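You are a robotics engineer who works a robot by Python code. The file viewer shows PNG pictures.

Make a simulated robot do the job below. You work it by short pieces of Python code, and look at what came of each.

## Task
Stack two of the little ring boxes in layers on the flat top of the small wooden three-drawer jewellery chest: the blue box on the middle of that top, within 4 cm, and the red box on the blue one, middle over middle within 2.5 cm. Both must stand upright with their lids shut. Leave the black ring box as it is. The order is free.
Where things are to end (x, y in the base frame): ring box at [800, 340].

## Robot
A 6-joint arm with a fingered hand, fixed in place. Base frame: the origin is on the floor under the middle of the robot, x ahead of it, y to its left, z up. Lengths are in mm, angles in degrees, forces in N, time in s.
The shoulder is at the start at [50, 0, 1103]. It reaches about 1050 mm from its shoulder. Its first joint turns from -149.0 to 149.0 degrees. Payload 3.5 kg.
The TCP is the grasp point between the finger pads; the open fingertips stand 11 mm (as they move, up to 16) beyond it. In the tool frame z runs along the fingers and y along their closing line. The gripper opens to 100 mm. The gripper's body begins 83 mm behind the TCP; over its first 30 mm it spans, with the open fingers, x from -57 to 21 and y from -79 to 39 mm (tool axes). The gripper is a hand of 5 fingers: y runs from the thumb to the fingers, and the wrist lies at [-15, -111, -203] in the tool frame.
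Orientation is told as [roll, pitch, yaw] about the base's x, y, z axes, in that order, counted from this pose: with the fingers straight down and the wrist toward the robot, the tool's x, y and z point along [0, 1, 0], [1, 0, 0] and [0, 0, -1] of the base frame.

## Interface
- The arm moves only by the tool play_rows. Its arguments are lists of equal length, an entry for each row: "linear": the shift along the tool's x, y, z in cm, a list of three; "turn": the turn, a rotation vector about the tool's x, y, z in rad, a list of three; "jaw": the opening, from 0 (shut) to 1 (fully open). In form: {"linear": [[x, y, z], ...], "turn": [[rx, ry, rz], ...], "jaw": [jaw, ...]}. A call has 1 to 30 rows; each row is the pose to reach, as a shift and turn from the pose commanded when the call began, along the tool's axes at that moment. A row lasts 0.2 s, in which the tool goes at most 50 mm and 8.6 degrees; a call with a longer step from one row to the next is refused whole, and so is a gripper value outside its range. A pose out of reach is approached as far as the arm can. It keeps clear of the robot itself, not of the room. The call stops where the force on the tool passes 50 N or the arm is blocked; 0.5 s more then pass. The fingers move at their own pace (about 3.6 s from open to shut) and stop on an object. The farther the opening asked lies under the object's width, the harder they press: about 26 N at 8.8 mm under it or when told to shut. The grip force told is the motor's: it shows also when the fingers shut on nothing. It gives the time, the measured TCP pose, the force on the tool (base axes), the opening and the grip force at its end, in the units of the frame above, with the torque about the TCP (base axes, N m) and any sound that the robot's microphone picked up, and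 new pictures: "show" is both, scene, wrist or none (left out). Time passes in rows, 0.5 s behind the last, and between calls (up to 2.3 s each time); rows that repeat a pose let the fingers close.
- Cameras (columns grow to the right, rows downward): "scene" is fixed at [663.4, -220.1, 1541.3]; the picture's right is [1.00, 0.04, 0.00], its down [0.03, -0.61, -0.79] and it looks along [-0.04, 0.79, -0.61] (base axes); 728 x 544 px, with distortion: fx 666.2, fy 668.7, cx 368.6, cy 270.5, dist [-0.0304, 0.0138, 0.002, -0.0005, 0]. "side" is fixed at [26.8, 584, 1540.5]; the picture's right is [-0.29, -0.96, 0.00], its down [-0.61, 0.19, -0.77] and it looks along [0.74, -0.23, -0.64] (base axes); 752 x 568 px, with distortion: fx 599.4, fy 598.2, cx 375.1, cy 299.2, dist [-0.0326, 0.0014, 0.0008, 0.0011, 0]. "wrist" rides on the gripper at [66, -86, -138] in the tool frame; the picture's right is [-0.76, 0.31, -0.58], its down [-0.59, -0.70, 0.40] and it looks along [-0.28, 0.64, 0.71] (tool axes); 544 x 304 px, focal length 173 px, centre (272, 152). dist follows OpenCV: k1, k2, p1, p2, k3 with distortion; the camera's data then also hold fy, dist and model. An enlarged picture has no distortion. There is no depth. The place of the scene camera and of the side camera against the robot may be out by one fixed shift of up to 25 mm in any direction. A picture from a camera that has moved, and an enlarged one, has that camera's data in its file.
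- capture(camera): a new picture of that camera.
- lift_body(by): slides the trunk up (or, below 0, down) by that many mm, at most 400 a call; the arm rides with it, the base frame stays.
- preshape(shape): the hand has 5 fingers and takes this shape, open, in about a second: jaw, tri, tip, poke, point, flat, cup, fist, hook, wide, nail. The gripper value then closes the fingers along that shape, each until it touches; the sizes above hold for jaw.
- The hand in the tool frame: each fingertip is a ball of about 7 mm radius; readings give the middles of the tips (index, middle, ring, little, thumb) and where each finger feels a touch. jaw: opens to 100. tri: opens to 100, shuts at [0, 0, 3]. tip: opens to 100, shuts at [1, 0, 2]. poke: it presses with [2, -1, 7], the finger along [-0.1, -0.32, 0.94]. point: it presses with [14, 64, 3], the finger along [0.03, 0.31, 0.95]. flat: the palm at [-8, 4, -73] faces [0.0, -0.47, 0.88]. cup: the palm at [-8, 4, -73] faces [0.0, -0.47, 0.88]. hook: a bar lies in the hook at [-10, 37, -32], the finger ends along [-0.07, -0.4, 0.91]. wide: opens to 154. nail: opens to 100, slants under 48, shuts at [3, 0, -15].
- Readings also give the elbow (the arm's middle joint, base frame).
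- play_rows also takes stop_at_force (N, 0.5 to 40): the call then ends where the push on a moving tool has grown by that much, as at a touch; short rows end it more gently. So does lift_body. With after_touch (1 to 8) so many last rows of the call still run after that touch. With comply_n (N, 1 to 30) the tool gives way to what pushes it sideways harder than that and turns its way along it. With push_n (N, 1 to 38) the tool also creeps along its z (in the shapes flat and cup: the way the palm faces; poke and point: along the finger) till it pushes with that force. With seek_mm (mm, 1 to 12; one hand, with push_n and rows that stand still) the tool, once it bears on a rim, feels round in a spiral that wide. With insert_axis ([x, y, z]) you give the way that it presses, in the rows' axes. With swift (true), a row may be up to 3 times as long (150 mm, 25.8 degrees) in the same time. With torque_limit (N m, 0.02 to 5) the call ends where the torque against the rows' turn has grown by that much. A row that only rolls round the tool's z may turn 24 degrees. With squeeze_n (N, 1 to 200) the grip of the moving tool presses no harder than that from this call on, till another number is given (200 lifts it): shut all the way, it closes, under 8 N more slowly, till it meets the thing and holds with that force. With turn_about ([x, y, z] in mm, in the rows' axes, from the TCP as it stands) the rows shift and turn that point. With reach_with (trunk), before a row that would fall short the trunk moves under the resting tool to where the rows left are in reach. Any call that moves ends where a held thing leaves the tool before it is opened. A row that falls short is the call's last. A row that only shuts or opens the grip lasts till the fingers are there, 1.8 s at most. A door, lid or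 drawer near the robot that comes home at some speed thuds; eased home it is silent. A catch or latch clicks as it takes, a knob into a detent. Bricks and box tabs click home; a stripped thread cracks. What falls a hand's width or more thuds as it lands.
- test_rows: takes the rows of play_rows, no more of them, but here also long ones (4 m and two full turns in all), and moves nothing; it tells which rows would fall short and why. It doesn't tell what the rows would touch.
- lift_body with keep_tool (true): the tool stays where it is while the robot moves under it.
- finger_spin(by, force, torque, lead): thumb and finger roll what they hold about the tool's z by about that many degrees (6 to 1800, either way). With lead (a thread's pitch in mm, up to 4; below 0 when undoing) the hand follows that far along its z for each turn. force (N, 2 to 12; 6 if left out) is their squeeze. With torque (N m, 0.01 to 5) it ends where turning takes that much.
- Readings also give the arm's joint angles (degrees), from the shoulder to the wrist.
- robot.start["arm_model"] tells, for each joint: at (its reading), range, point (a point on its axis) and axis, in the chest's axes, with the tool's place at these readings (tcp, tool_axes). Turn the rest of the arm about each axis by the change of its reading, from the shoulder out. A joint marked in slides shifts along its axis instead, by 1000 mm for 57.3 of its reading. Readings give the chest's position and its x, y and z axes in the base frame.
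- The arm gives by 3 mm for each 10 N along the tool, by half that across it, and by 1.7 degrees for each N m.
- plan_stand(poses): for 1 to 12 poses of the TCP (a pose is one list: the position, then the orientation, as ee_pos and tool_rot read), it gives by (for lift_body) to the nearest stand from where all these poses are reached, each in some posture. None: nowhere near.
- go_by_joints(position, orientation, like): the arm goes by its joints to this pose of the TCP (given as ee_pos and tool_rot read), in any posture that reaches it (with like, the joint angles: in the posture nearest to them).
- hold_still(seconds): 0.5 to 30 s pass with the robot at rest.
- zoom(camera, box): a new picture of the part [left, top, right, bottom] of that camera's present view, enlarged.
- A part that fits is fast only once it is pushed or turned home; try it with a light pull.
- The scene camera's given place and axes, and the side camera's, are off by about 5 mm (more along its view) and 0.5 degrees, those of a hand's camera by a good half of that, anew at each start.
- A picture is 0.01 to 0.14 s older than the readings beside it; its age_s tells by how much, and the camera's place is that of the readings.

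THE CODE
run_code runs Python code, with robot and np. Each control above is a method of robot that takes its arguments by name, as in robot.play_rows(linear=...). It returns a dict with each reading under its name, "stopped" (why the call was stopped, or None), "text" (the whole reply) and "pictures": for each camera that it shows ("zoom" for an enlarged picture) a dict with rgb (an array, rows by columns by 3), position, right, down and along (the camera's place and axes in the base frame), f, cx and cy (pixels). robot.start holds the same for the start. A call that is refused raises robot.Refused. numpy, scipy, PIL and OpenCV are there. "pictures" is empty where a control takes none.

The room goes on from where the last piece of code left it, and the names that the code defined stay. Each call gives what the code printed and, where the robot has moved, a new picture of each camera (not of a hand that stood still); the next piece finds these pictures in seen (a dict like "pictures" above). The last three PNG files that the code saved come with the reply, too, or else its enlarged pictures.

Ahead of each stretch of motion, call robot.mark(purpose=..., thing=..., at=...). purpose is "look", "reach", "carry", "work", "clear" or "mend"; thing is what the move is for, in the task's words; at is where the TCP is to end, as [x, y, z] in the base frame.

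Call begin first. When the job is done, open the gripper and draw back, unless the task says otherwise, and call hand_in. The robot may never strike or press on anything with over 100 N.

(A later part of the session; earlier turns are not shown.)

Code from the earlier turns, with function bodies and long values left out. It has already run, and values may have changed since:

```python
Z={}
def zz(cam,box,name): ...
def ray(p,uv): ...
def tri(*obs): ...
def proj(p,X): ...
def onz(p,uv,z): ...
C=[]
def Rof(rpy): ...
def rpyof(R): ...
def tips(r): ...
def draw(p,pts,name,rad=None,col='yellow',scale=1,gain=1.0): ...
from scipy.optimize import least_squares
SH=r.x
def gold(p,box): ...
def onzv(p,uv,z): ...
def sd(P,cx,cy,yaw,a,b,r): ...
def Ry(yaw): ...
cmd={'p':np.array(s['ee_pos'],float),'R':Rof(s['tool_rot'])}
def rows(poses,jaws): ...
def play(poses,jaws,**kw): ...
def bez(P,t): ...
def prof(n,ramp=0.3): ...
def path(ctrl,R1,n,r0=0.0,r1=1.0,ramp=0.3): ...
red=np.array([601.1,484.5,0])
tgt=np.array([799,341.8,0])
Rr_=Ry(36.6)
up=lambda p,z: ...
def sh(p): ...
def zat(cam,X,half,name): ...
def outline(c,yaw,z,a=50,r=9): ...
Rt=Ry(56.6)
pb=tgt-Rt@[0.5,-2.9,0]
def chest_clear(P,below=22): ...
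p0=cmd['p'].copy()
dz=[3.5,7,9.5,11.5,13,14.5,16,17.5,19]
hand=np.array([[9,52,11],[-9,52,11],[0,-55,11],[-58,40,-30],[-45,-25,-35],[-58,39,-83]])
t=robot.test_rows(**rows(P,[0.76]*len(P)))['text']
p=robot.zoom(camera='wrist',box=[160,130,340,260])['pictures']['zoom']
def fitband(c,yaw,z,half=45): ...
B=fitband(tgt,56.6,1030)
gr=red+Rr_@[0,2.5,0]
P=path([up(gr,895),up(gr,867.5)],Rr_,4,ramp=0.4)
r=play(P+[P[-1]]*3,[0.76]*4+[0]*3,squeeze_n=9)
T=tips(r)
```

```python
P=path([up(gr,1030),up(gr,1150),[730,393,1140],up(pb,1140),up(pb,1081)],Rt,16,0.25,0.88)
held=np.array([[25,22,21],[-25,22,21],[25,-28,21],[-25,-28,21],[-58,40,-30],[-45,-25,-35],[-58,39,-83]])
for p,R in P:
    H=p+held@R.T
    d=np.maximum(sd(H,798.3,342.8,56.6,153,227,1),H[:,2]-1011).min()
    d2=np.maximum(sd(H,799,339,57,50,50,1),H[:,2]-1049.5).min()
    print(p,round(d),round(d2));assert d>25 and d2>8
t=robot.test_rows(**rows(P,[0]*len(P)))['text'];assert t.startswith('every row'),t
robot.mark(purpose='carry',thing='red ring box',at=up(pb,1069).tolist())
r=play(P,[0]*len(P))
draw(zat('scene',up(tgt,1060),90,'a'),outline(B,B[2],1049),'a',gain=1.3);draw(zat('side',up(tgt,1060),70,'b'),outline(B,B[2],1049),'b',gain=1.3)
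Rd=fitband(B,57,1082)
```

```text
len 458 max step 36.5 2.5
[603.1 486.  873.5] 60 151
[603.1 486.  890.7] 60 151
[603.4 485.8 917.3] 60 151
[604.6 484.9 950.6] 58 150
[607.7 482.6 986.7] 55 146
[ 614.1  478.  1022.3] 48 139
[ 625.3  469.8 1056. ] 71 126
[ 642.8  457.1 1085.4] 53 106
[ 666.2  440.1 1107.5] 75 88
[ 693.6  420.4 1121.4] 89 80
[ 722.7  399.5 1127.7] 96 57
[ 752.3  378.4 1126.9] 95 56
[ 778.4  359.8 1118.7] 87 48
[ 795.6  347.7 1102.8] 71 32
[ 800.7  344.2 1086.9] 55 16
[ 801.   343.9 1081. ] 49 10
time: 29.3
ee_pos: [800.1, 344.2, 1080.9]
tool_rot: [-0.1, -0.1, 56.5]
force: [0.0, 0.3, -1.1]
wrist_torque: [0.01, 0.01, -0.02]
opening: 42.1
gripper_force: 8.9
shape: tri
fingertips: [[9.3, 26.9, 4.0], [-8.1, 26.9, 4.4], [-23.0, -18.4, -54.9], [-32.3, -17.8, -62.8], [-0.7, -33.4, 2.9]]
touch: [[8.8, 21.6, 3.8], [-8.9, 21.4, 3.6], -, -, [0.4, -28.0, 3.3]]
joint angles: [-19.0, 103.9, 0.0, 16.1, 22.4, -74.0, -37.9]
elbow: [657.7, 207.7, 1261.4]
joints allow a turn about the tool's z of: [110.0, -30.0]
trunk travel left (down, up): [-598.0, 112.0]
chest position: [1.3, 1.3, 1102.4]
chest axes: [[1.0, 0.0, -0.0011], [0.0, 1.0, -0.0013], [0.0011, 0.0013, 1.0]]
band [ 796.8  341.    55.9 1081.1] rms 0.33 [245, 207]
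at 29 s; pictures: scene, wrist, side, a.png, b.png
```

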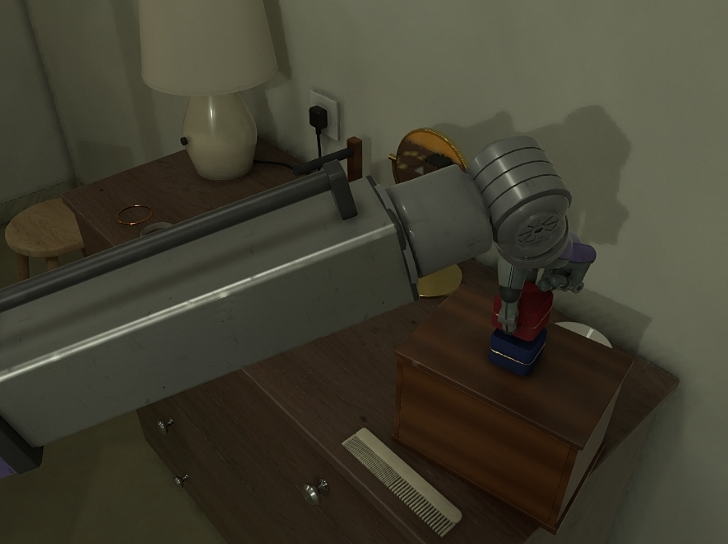

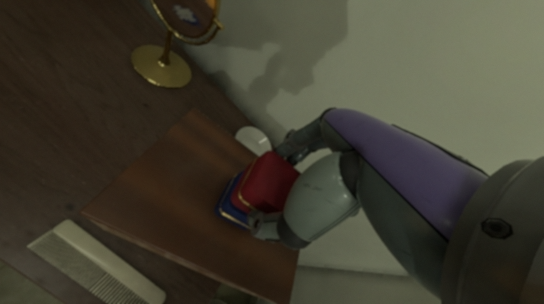

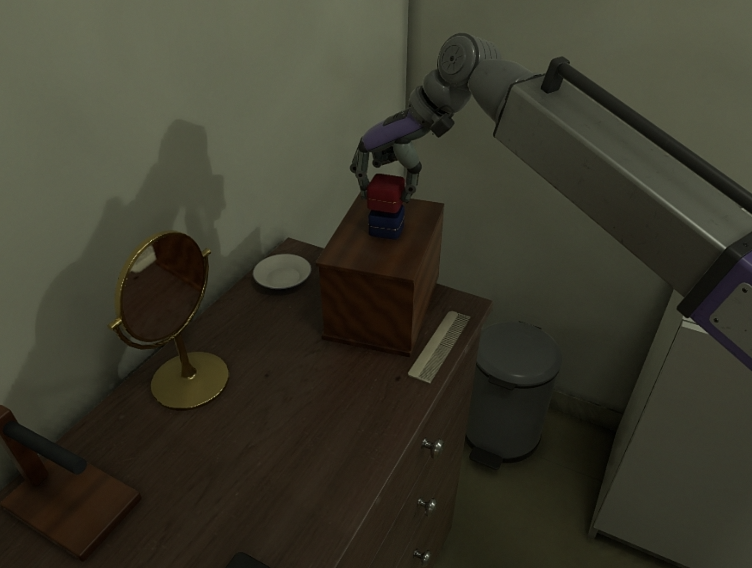

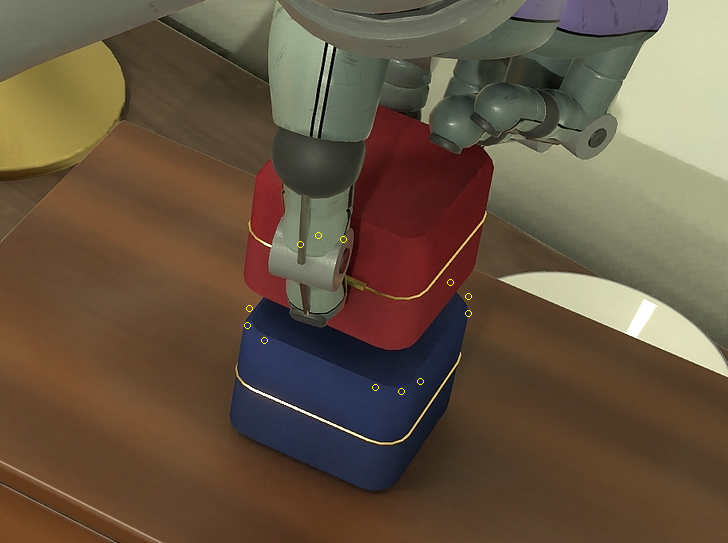

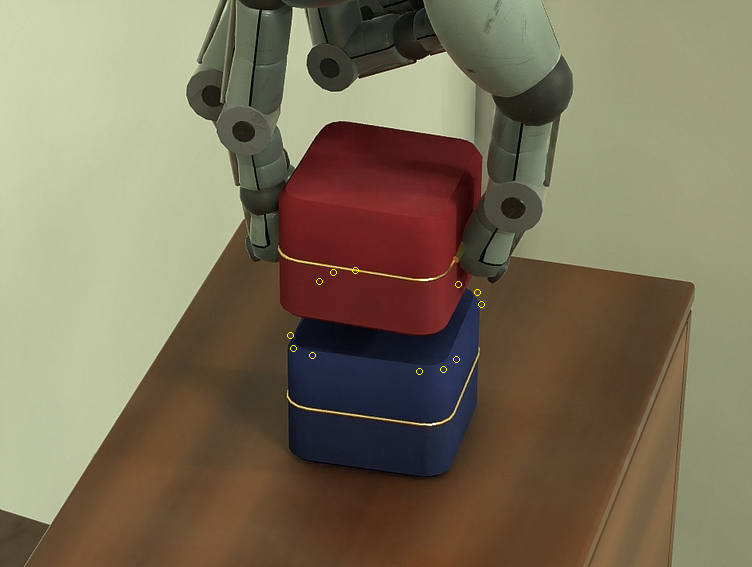

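```python
p0=cmd['p'].copy();dxy=np.array([2.1,-1.8,0]);R2=Ry(58.0)
robot.mark(purpose='carry',thing='red ring box',at=up(p0+dxy,1069).tolist())
dz=[3.5,7,9.5,11.5,13,14.5,16,17.5,19]
P=[(p0+dxy*min(1,d/7)-[0,0,d],Ry(56.6+1.4*min(1,d/7))) for d in dz]
r=play(P,[0]*len(dz),stop_at_force=2.5)
draw(zat('scene',up(tgt,1060),90,'a'),outline(B,B[2],1049),'a',gain=1.3);draw(zat('side',up(tgt,1060),70,'b'),outline(B,B[2],1049),'b',gain=1.3)
Rd=fitband(B,57,1069)
```

```text
time: 31.1
ee_pos: [803.0, 340.3, 1070.1]
tool_rot: [0.0, 0.1, 58.0]
force: [0.3, -0.4, 1.4]
wrist_torque: [-0.01, 0.04, 0.02]
opening: 42.5
gripper_force: 8.8
shape: tri
fingertips: [[9.3, 26.9, 4.0], [-8.1, 26.9, 4.4], [-23.0, -18.4, -54.9], [-32.3, -17.8, -62.8], [-0.7, -33.4, 2.9]]
touch: [[8.8, 21.7, 4.1], [-8.8, 21.7, 3.9], -, -, [-0.1, -28.2, 2.4]]
joint angles: [-18.6, 103.0, 0.0, 16.2, 23.4, -74.1, -40.0]
elbow: [660.7, 209.6, 1251.6]
joints allow a turn about the tool's z of: [110.0, -20.0]
trunk travel left (down, up): [-598.0, 112.0]
chest position: [1.2, 1.2, 1102.3]
chest axes: [[1.0, 0.0, -0.001], [0.0, 1.0, -0.0012], [0.001, 0.0012, 1.0]]
stopped in row 6: the force on the tool changed by as much as was asked; the commanded pose now lies on the row's line, as far along as the tool got
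band [ 799.1  337.8   57.8 1070.5] rms 0.38 [227, 210]
at 31 s; pictures: scene, wrist, side, a.png, b.png
```

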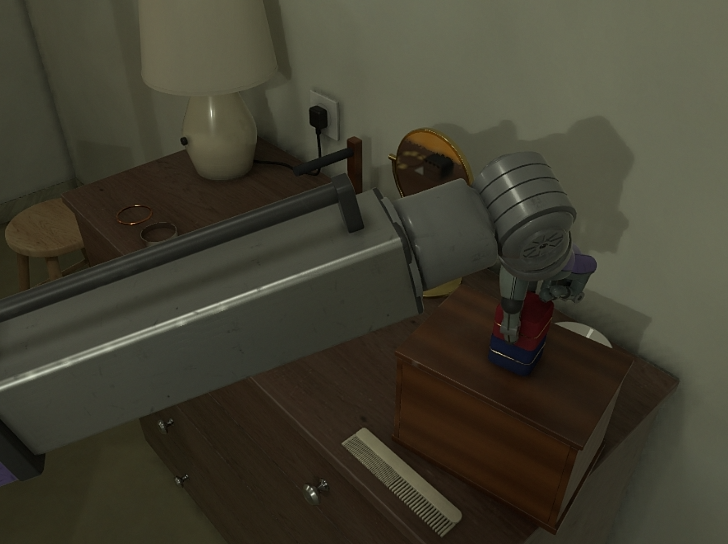

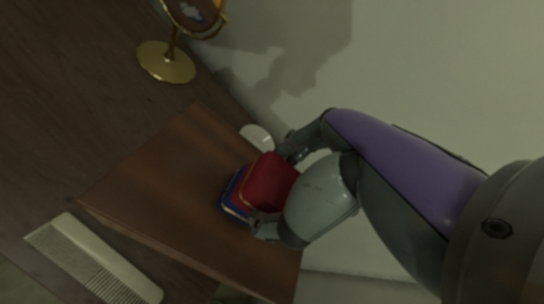

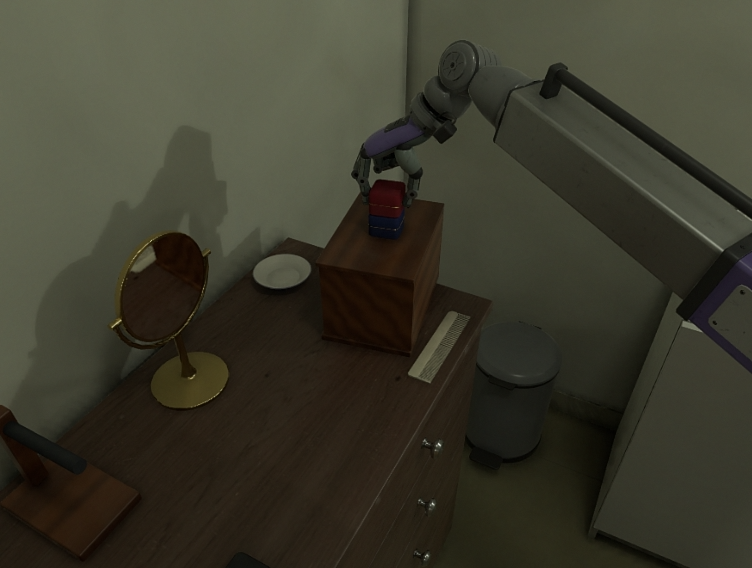

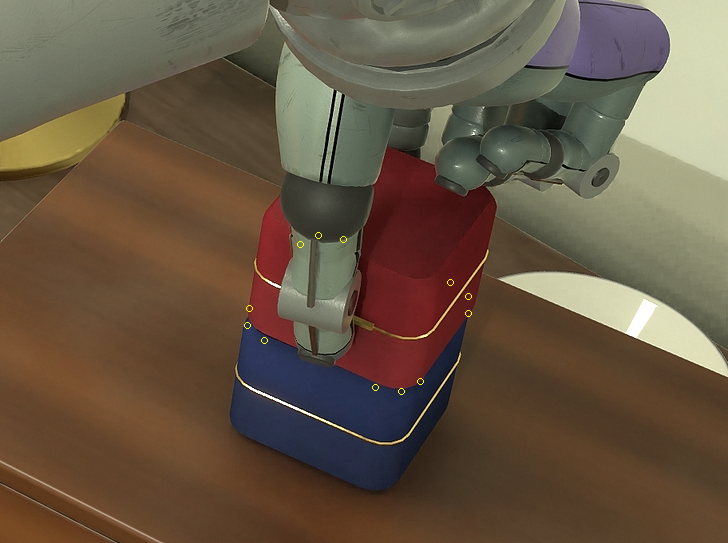

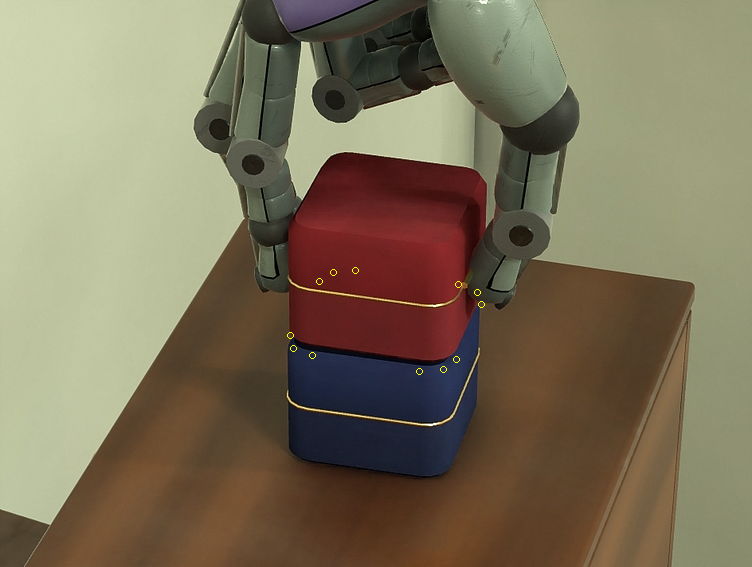

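```python
cmd['p'],cmd['R']=up(p0+dxy,1069.5),R2
c0=cmd['p'].copy();end=np.array([690,300,1170.])
P=[(c0,R2)]+path([up(c0,1140),up(c0,1165),up(c0,1170),end],R2,10,ramp=0.4)
for p,R in P: print(p-c0)
t=robot.test_rows(**rows(P,[0.8]*len(P)))['text'];assert t.startswith('every row'),t
robot.mark(purpose='clear',thing='red ring box',at=end.tolist())
r=play(P,[0.8]+[1.0]*(len(P)-1))
B2=fitband(B,57,1031);R3=fitband(B,57,1069)
print('offset',np.linalg.norm(B2[:2]-R3[:2]),'blue from middle',np.linalg.norm(B2[:2]-[798.3,342.8]))
CC=np.array(C)+SH
draw(zat('scene',up(tgt,1030),150,'a'),CC,'a',gain=1.3);draw(zat('side',up(tgt,1040),85,'b'),CC,'b',gain=1.3)
```

```text
len 203 max step 28.4 0.0
[0. 0. 0.]
[-0.  -0.   5.6]
[-0.  -0.  21.4]
[-0.2 -0.1 45. ]
[-2.3 -0.9 72.8]
[-18.6  -6.9  93.5]
[-44.8 -16.7  98.7]
[-70.9 -26.4 100.1]
[-93.1 -34.7 100.4]
[-107.9  -40.2  100.5]
[-113.1  -42.1  100.5]
time: 34.9
ee_pos: [688.4, 298.1, 1169.8]
tool_rot: [-0.2, 0.1, 57.8]
force: [-0.3, 0.1, -0.9]
wrist_torque: [-0.02, -0.02, 0.02]
opening: 98.4
gripper_force: 0.1
shape: tri
fingertips: [[8.9, 55.9, -0.5], [-8.8, 57.4, 3.5], [-23.9, -17.7, -41.4], [-33.9, -16.4, -49.5], [0.5, -57.9, 1.9]]
joint angles: [-18.3, 113.5, 0.0, 11.4, 22.7, -83.8, -36.1]
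elbow: [555.1, 167.8, 1336.2]
joints allow a turn about the tool's z of: [120.0, -20.0]
trunk travel left (down, up): [-598.0, 112.0]
chest position: [1.0, 1.2, 1102.3]
chest axes: [[1.0, 0.0, -0.0008], [0.0, 1.0, -0.0012], [0.0008, 0.0012, 1.0]]
band [ 798.4  339.    58.7 1030.9] rms 1.94 [465, 261]
band [ 799.5  338.2   57.7 1070.4] rms 0.49 [314, 358]
offset 1.3282184341802188 blue from middle 3.8378836768744
at 35 s; pictures: scene, wrist, side, a.png, b.png
```

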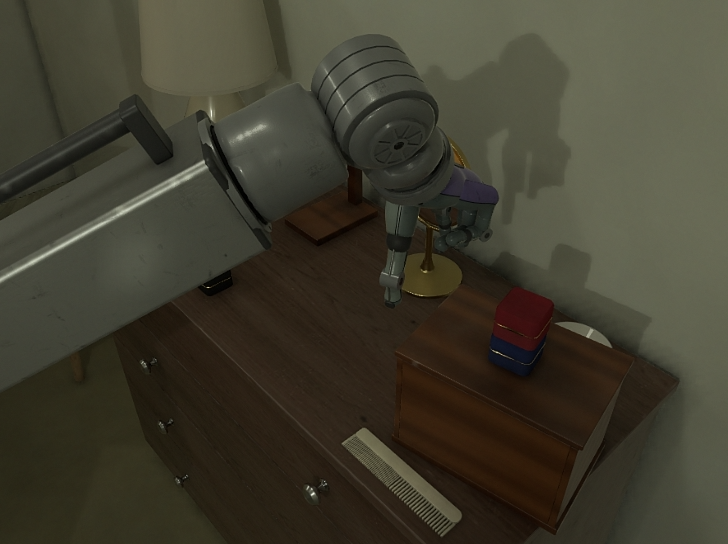

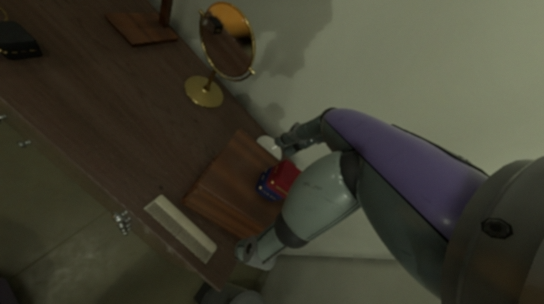

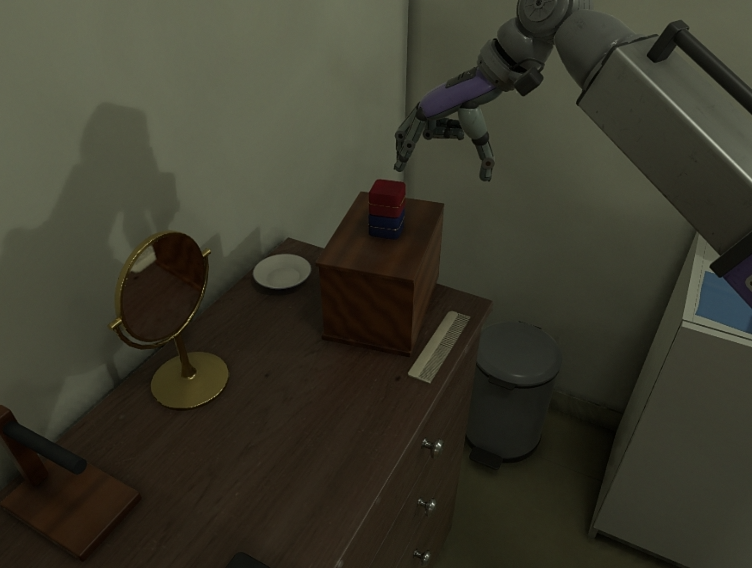

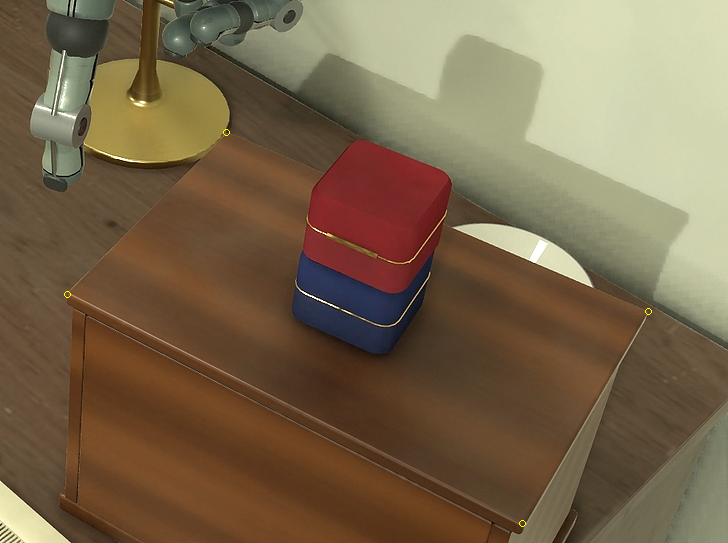

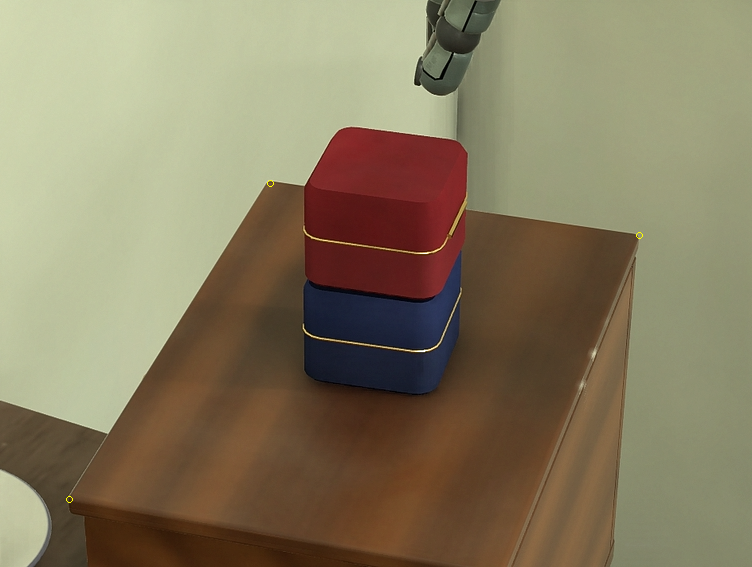

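Request:
hand_in()

```text
Handed in.
```

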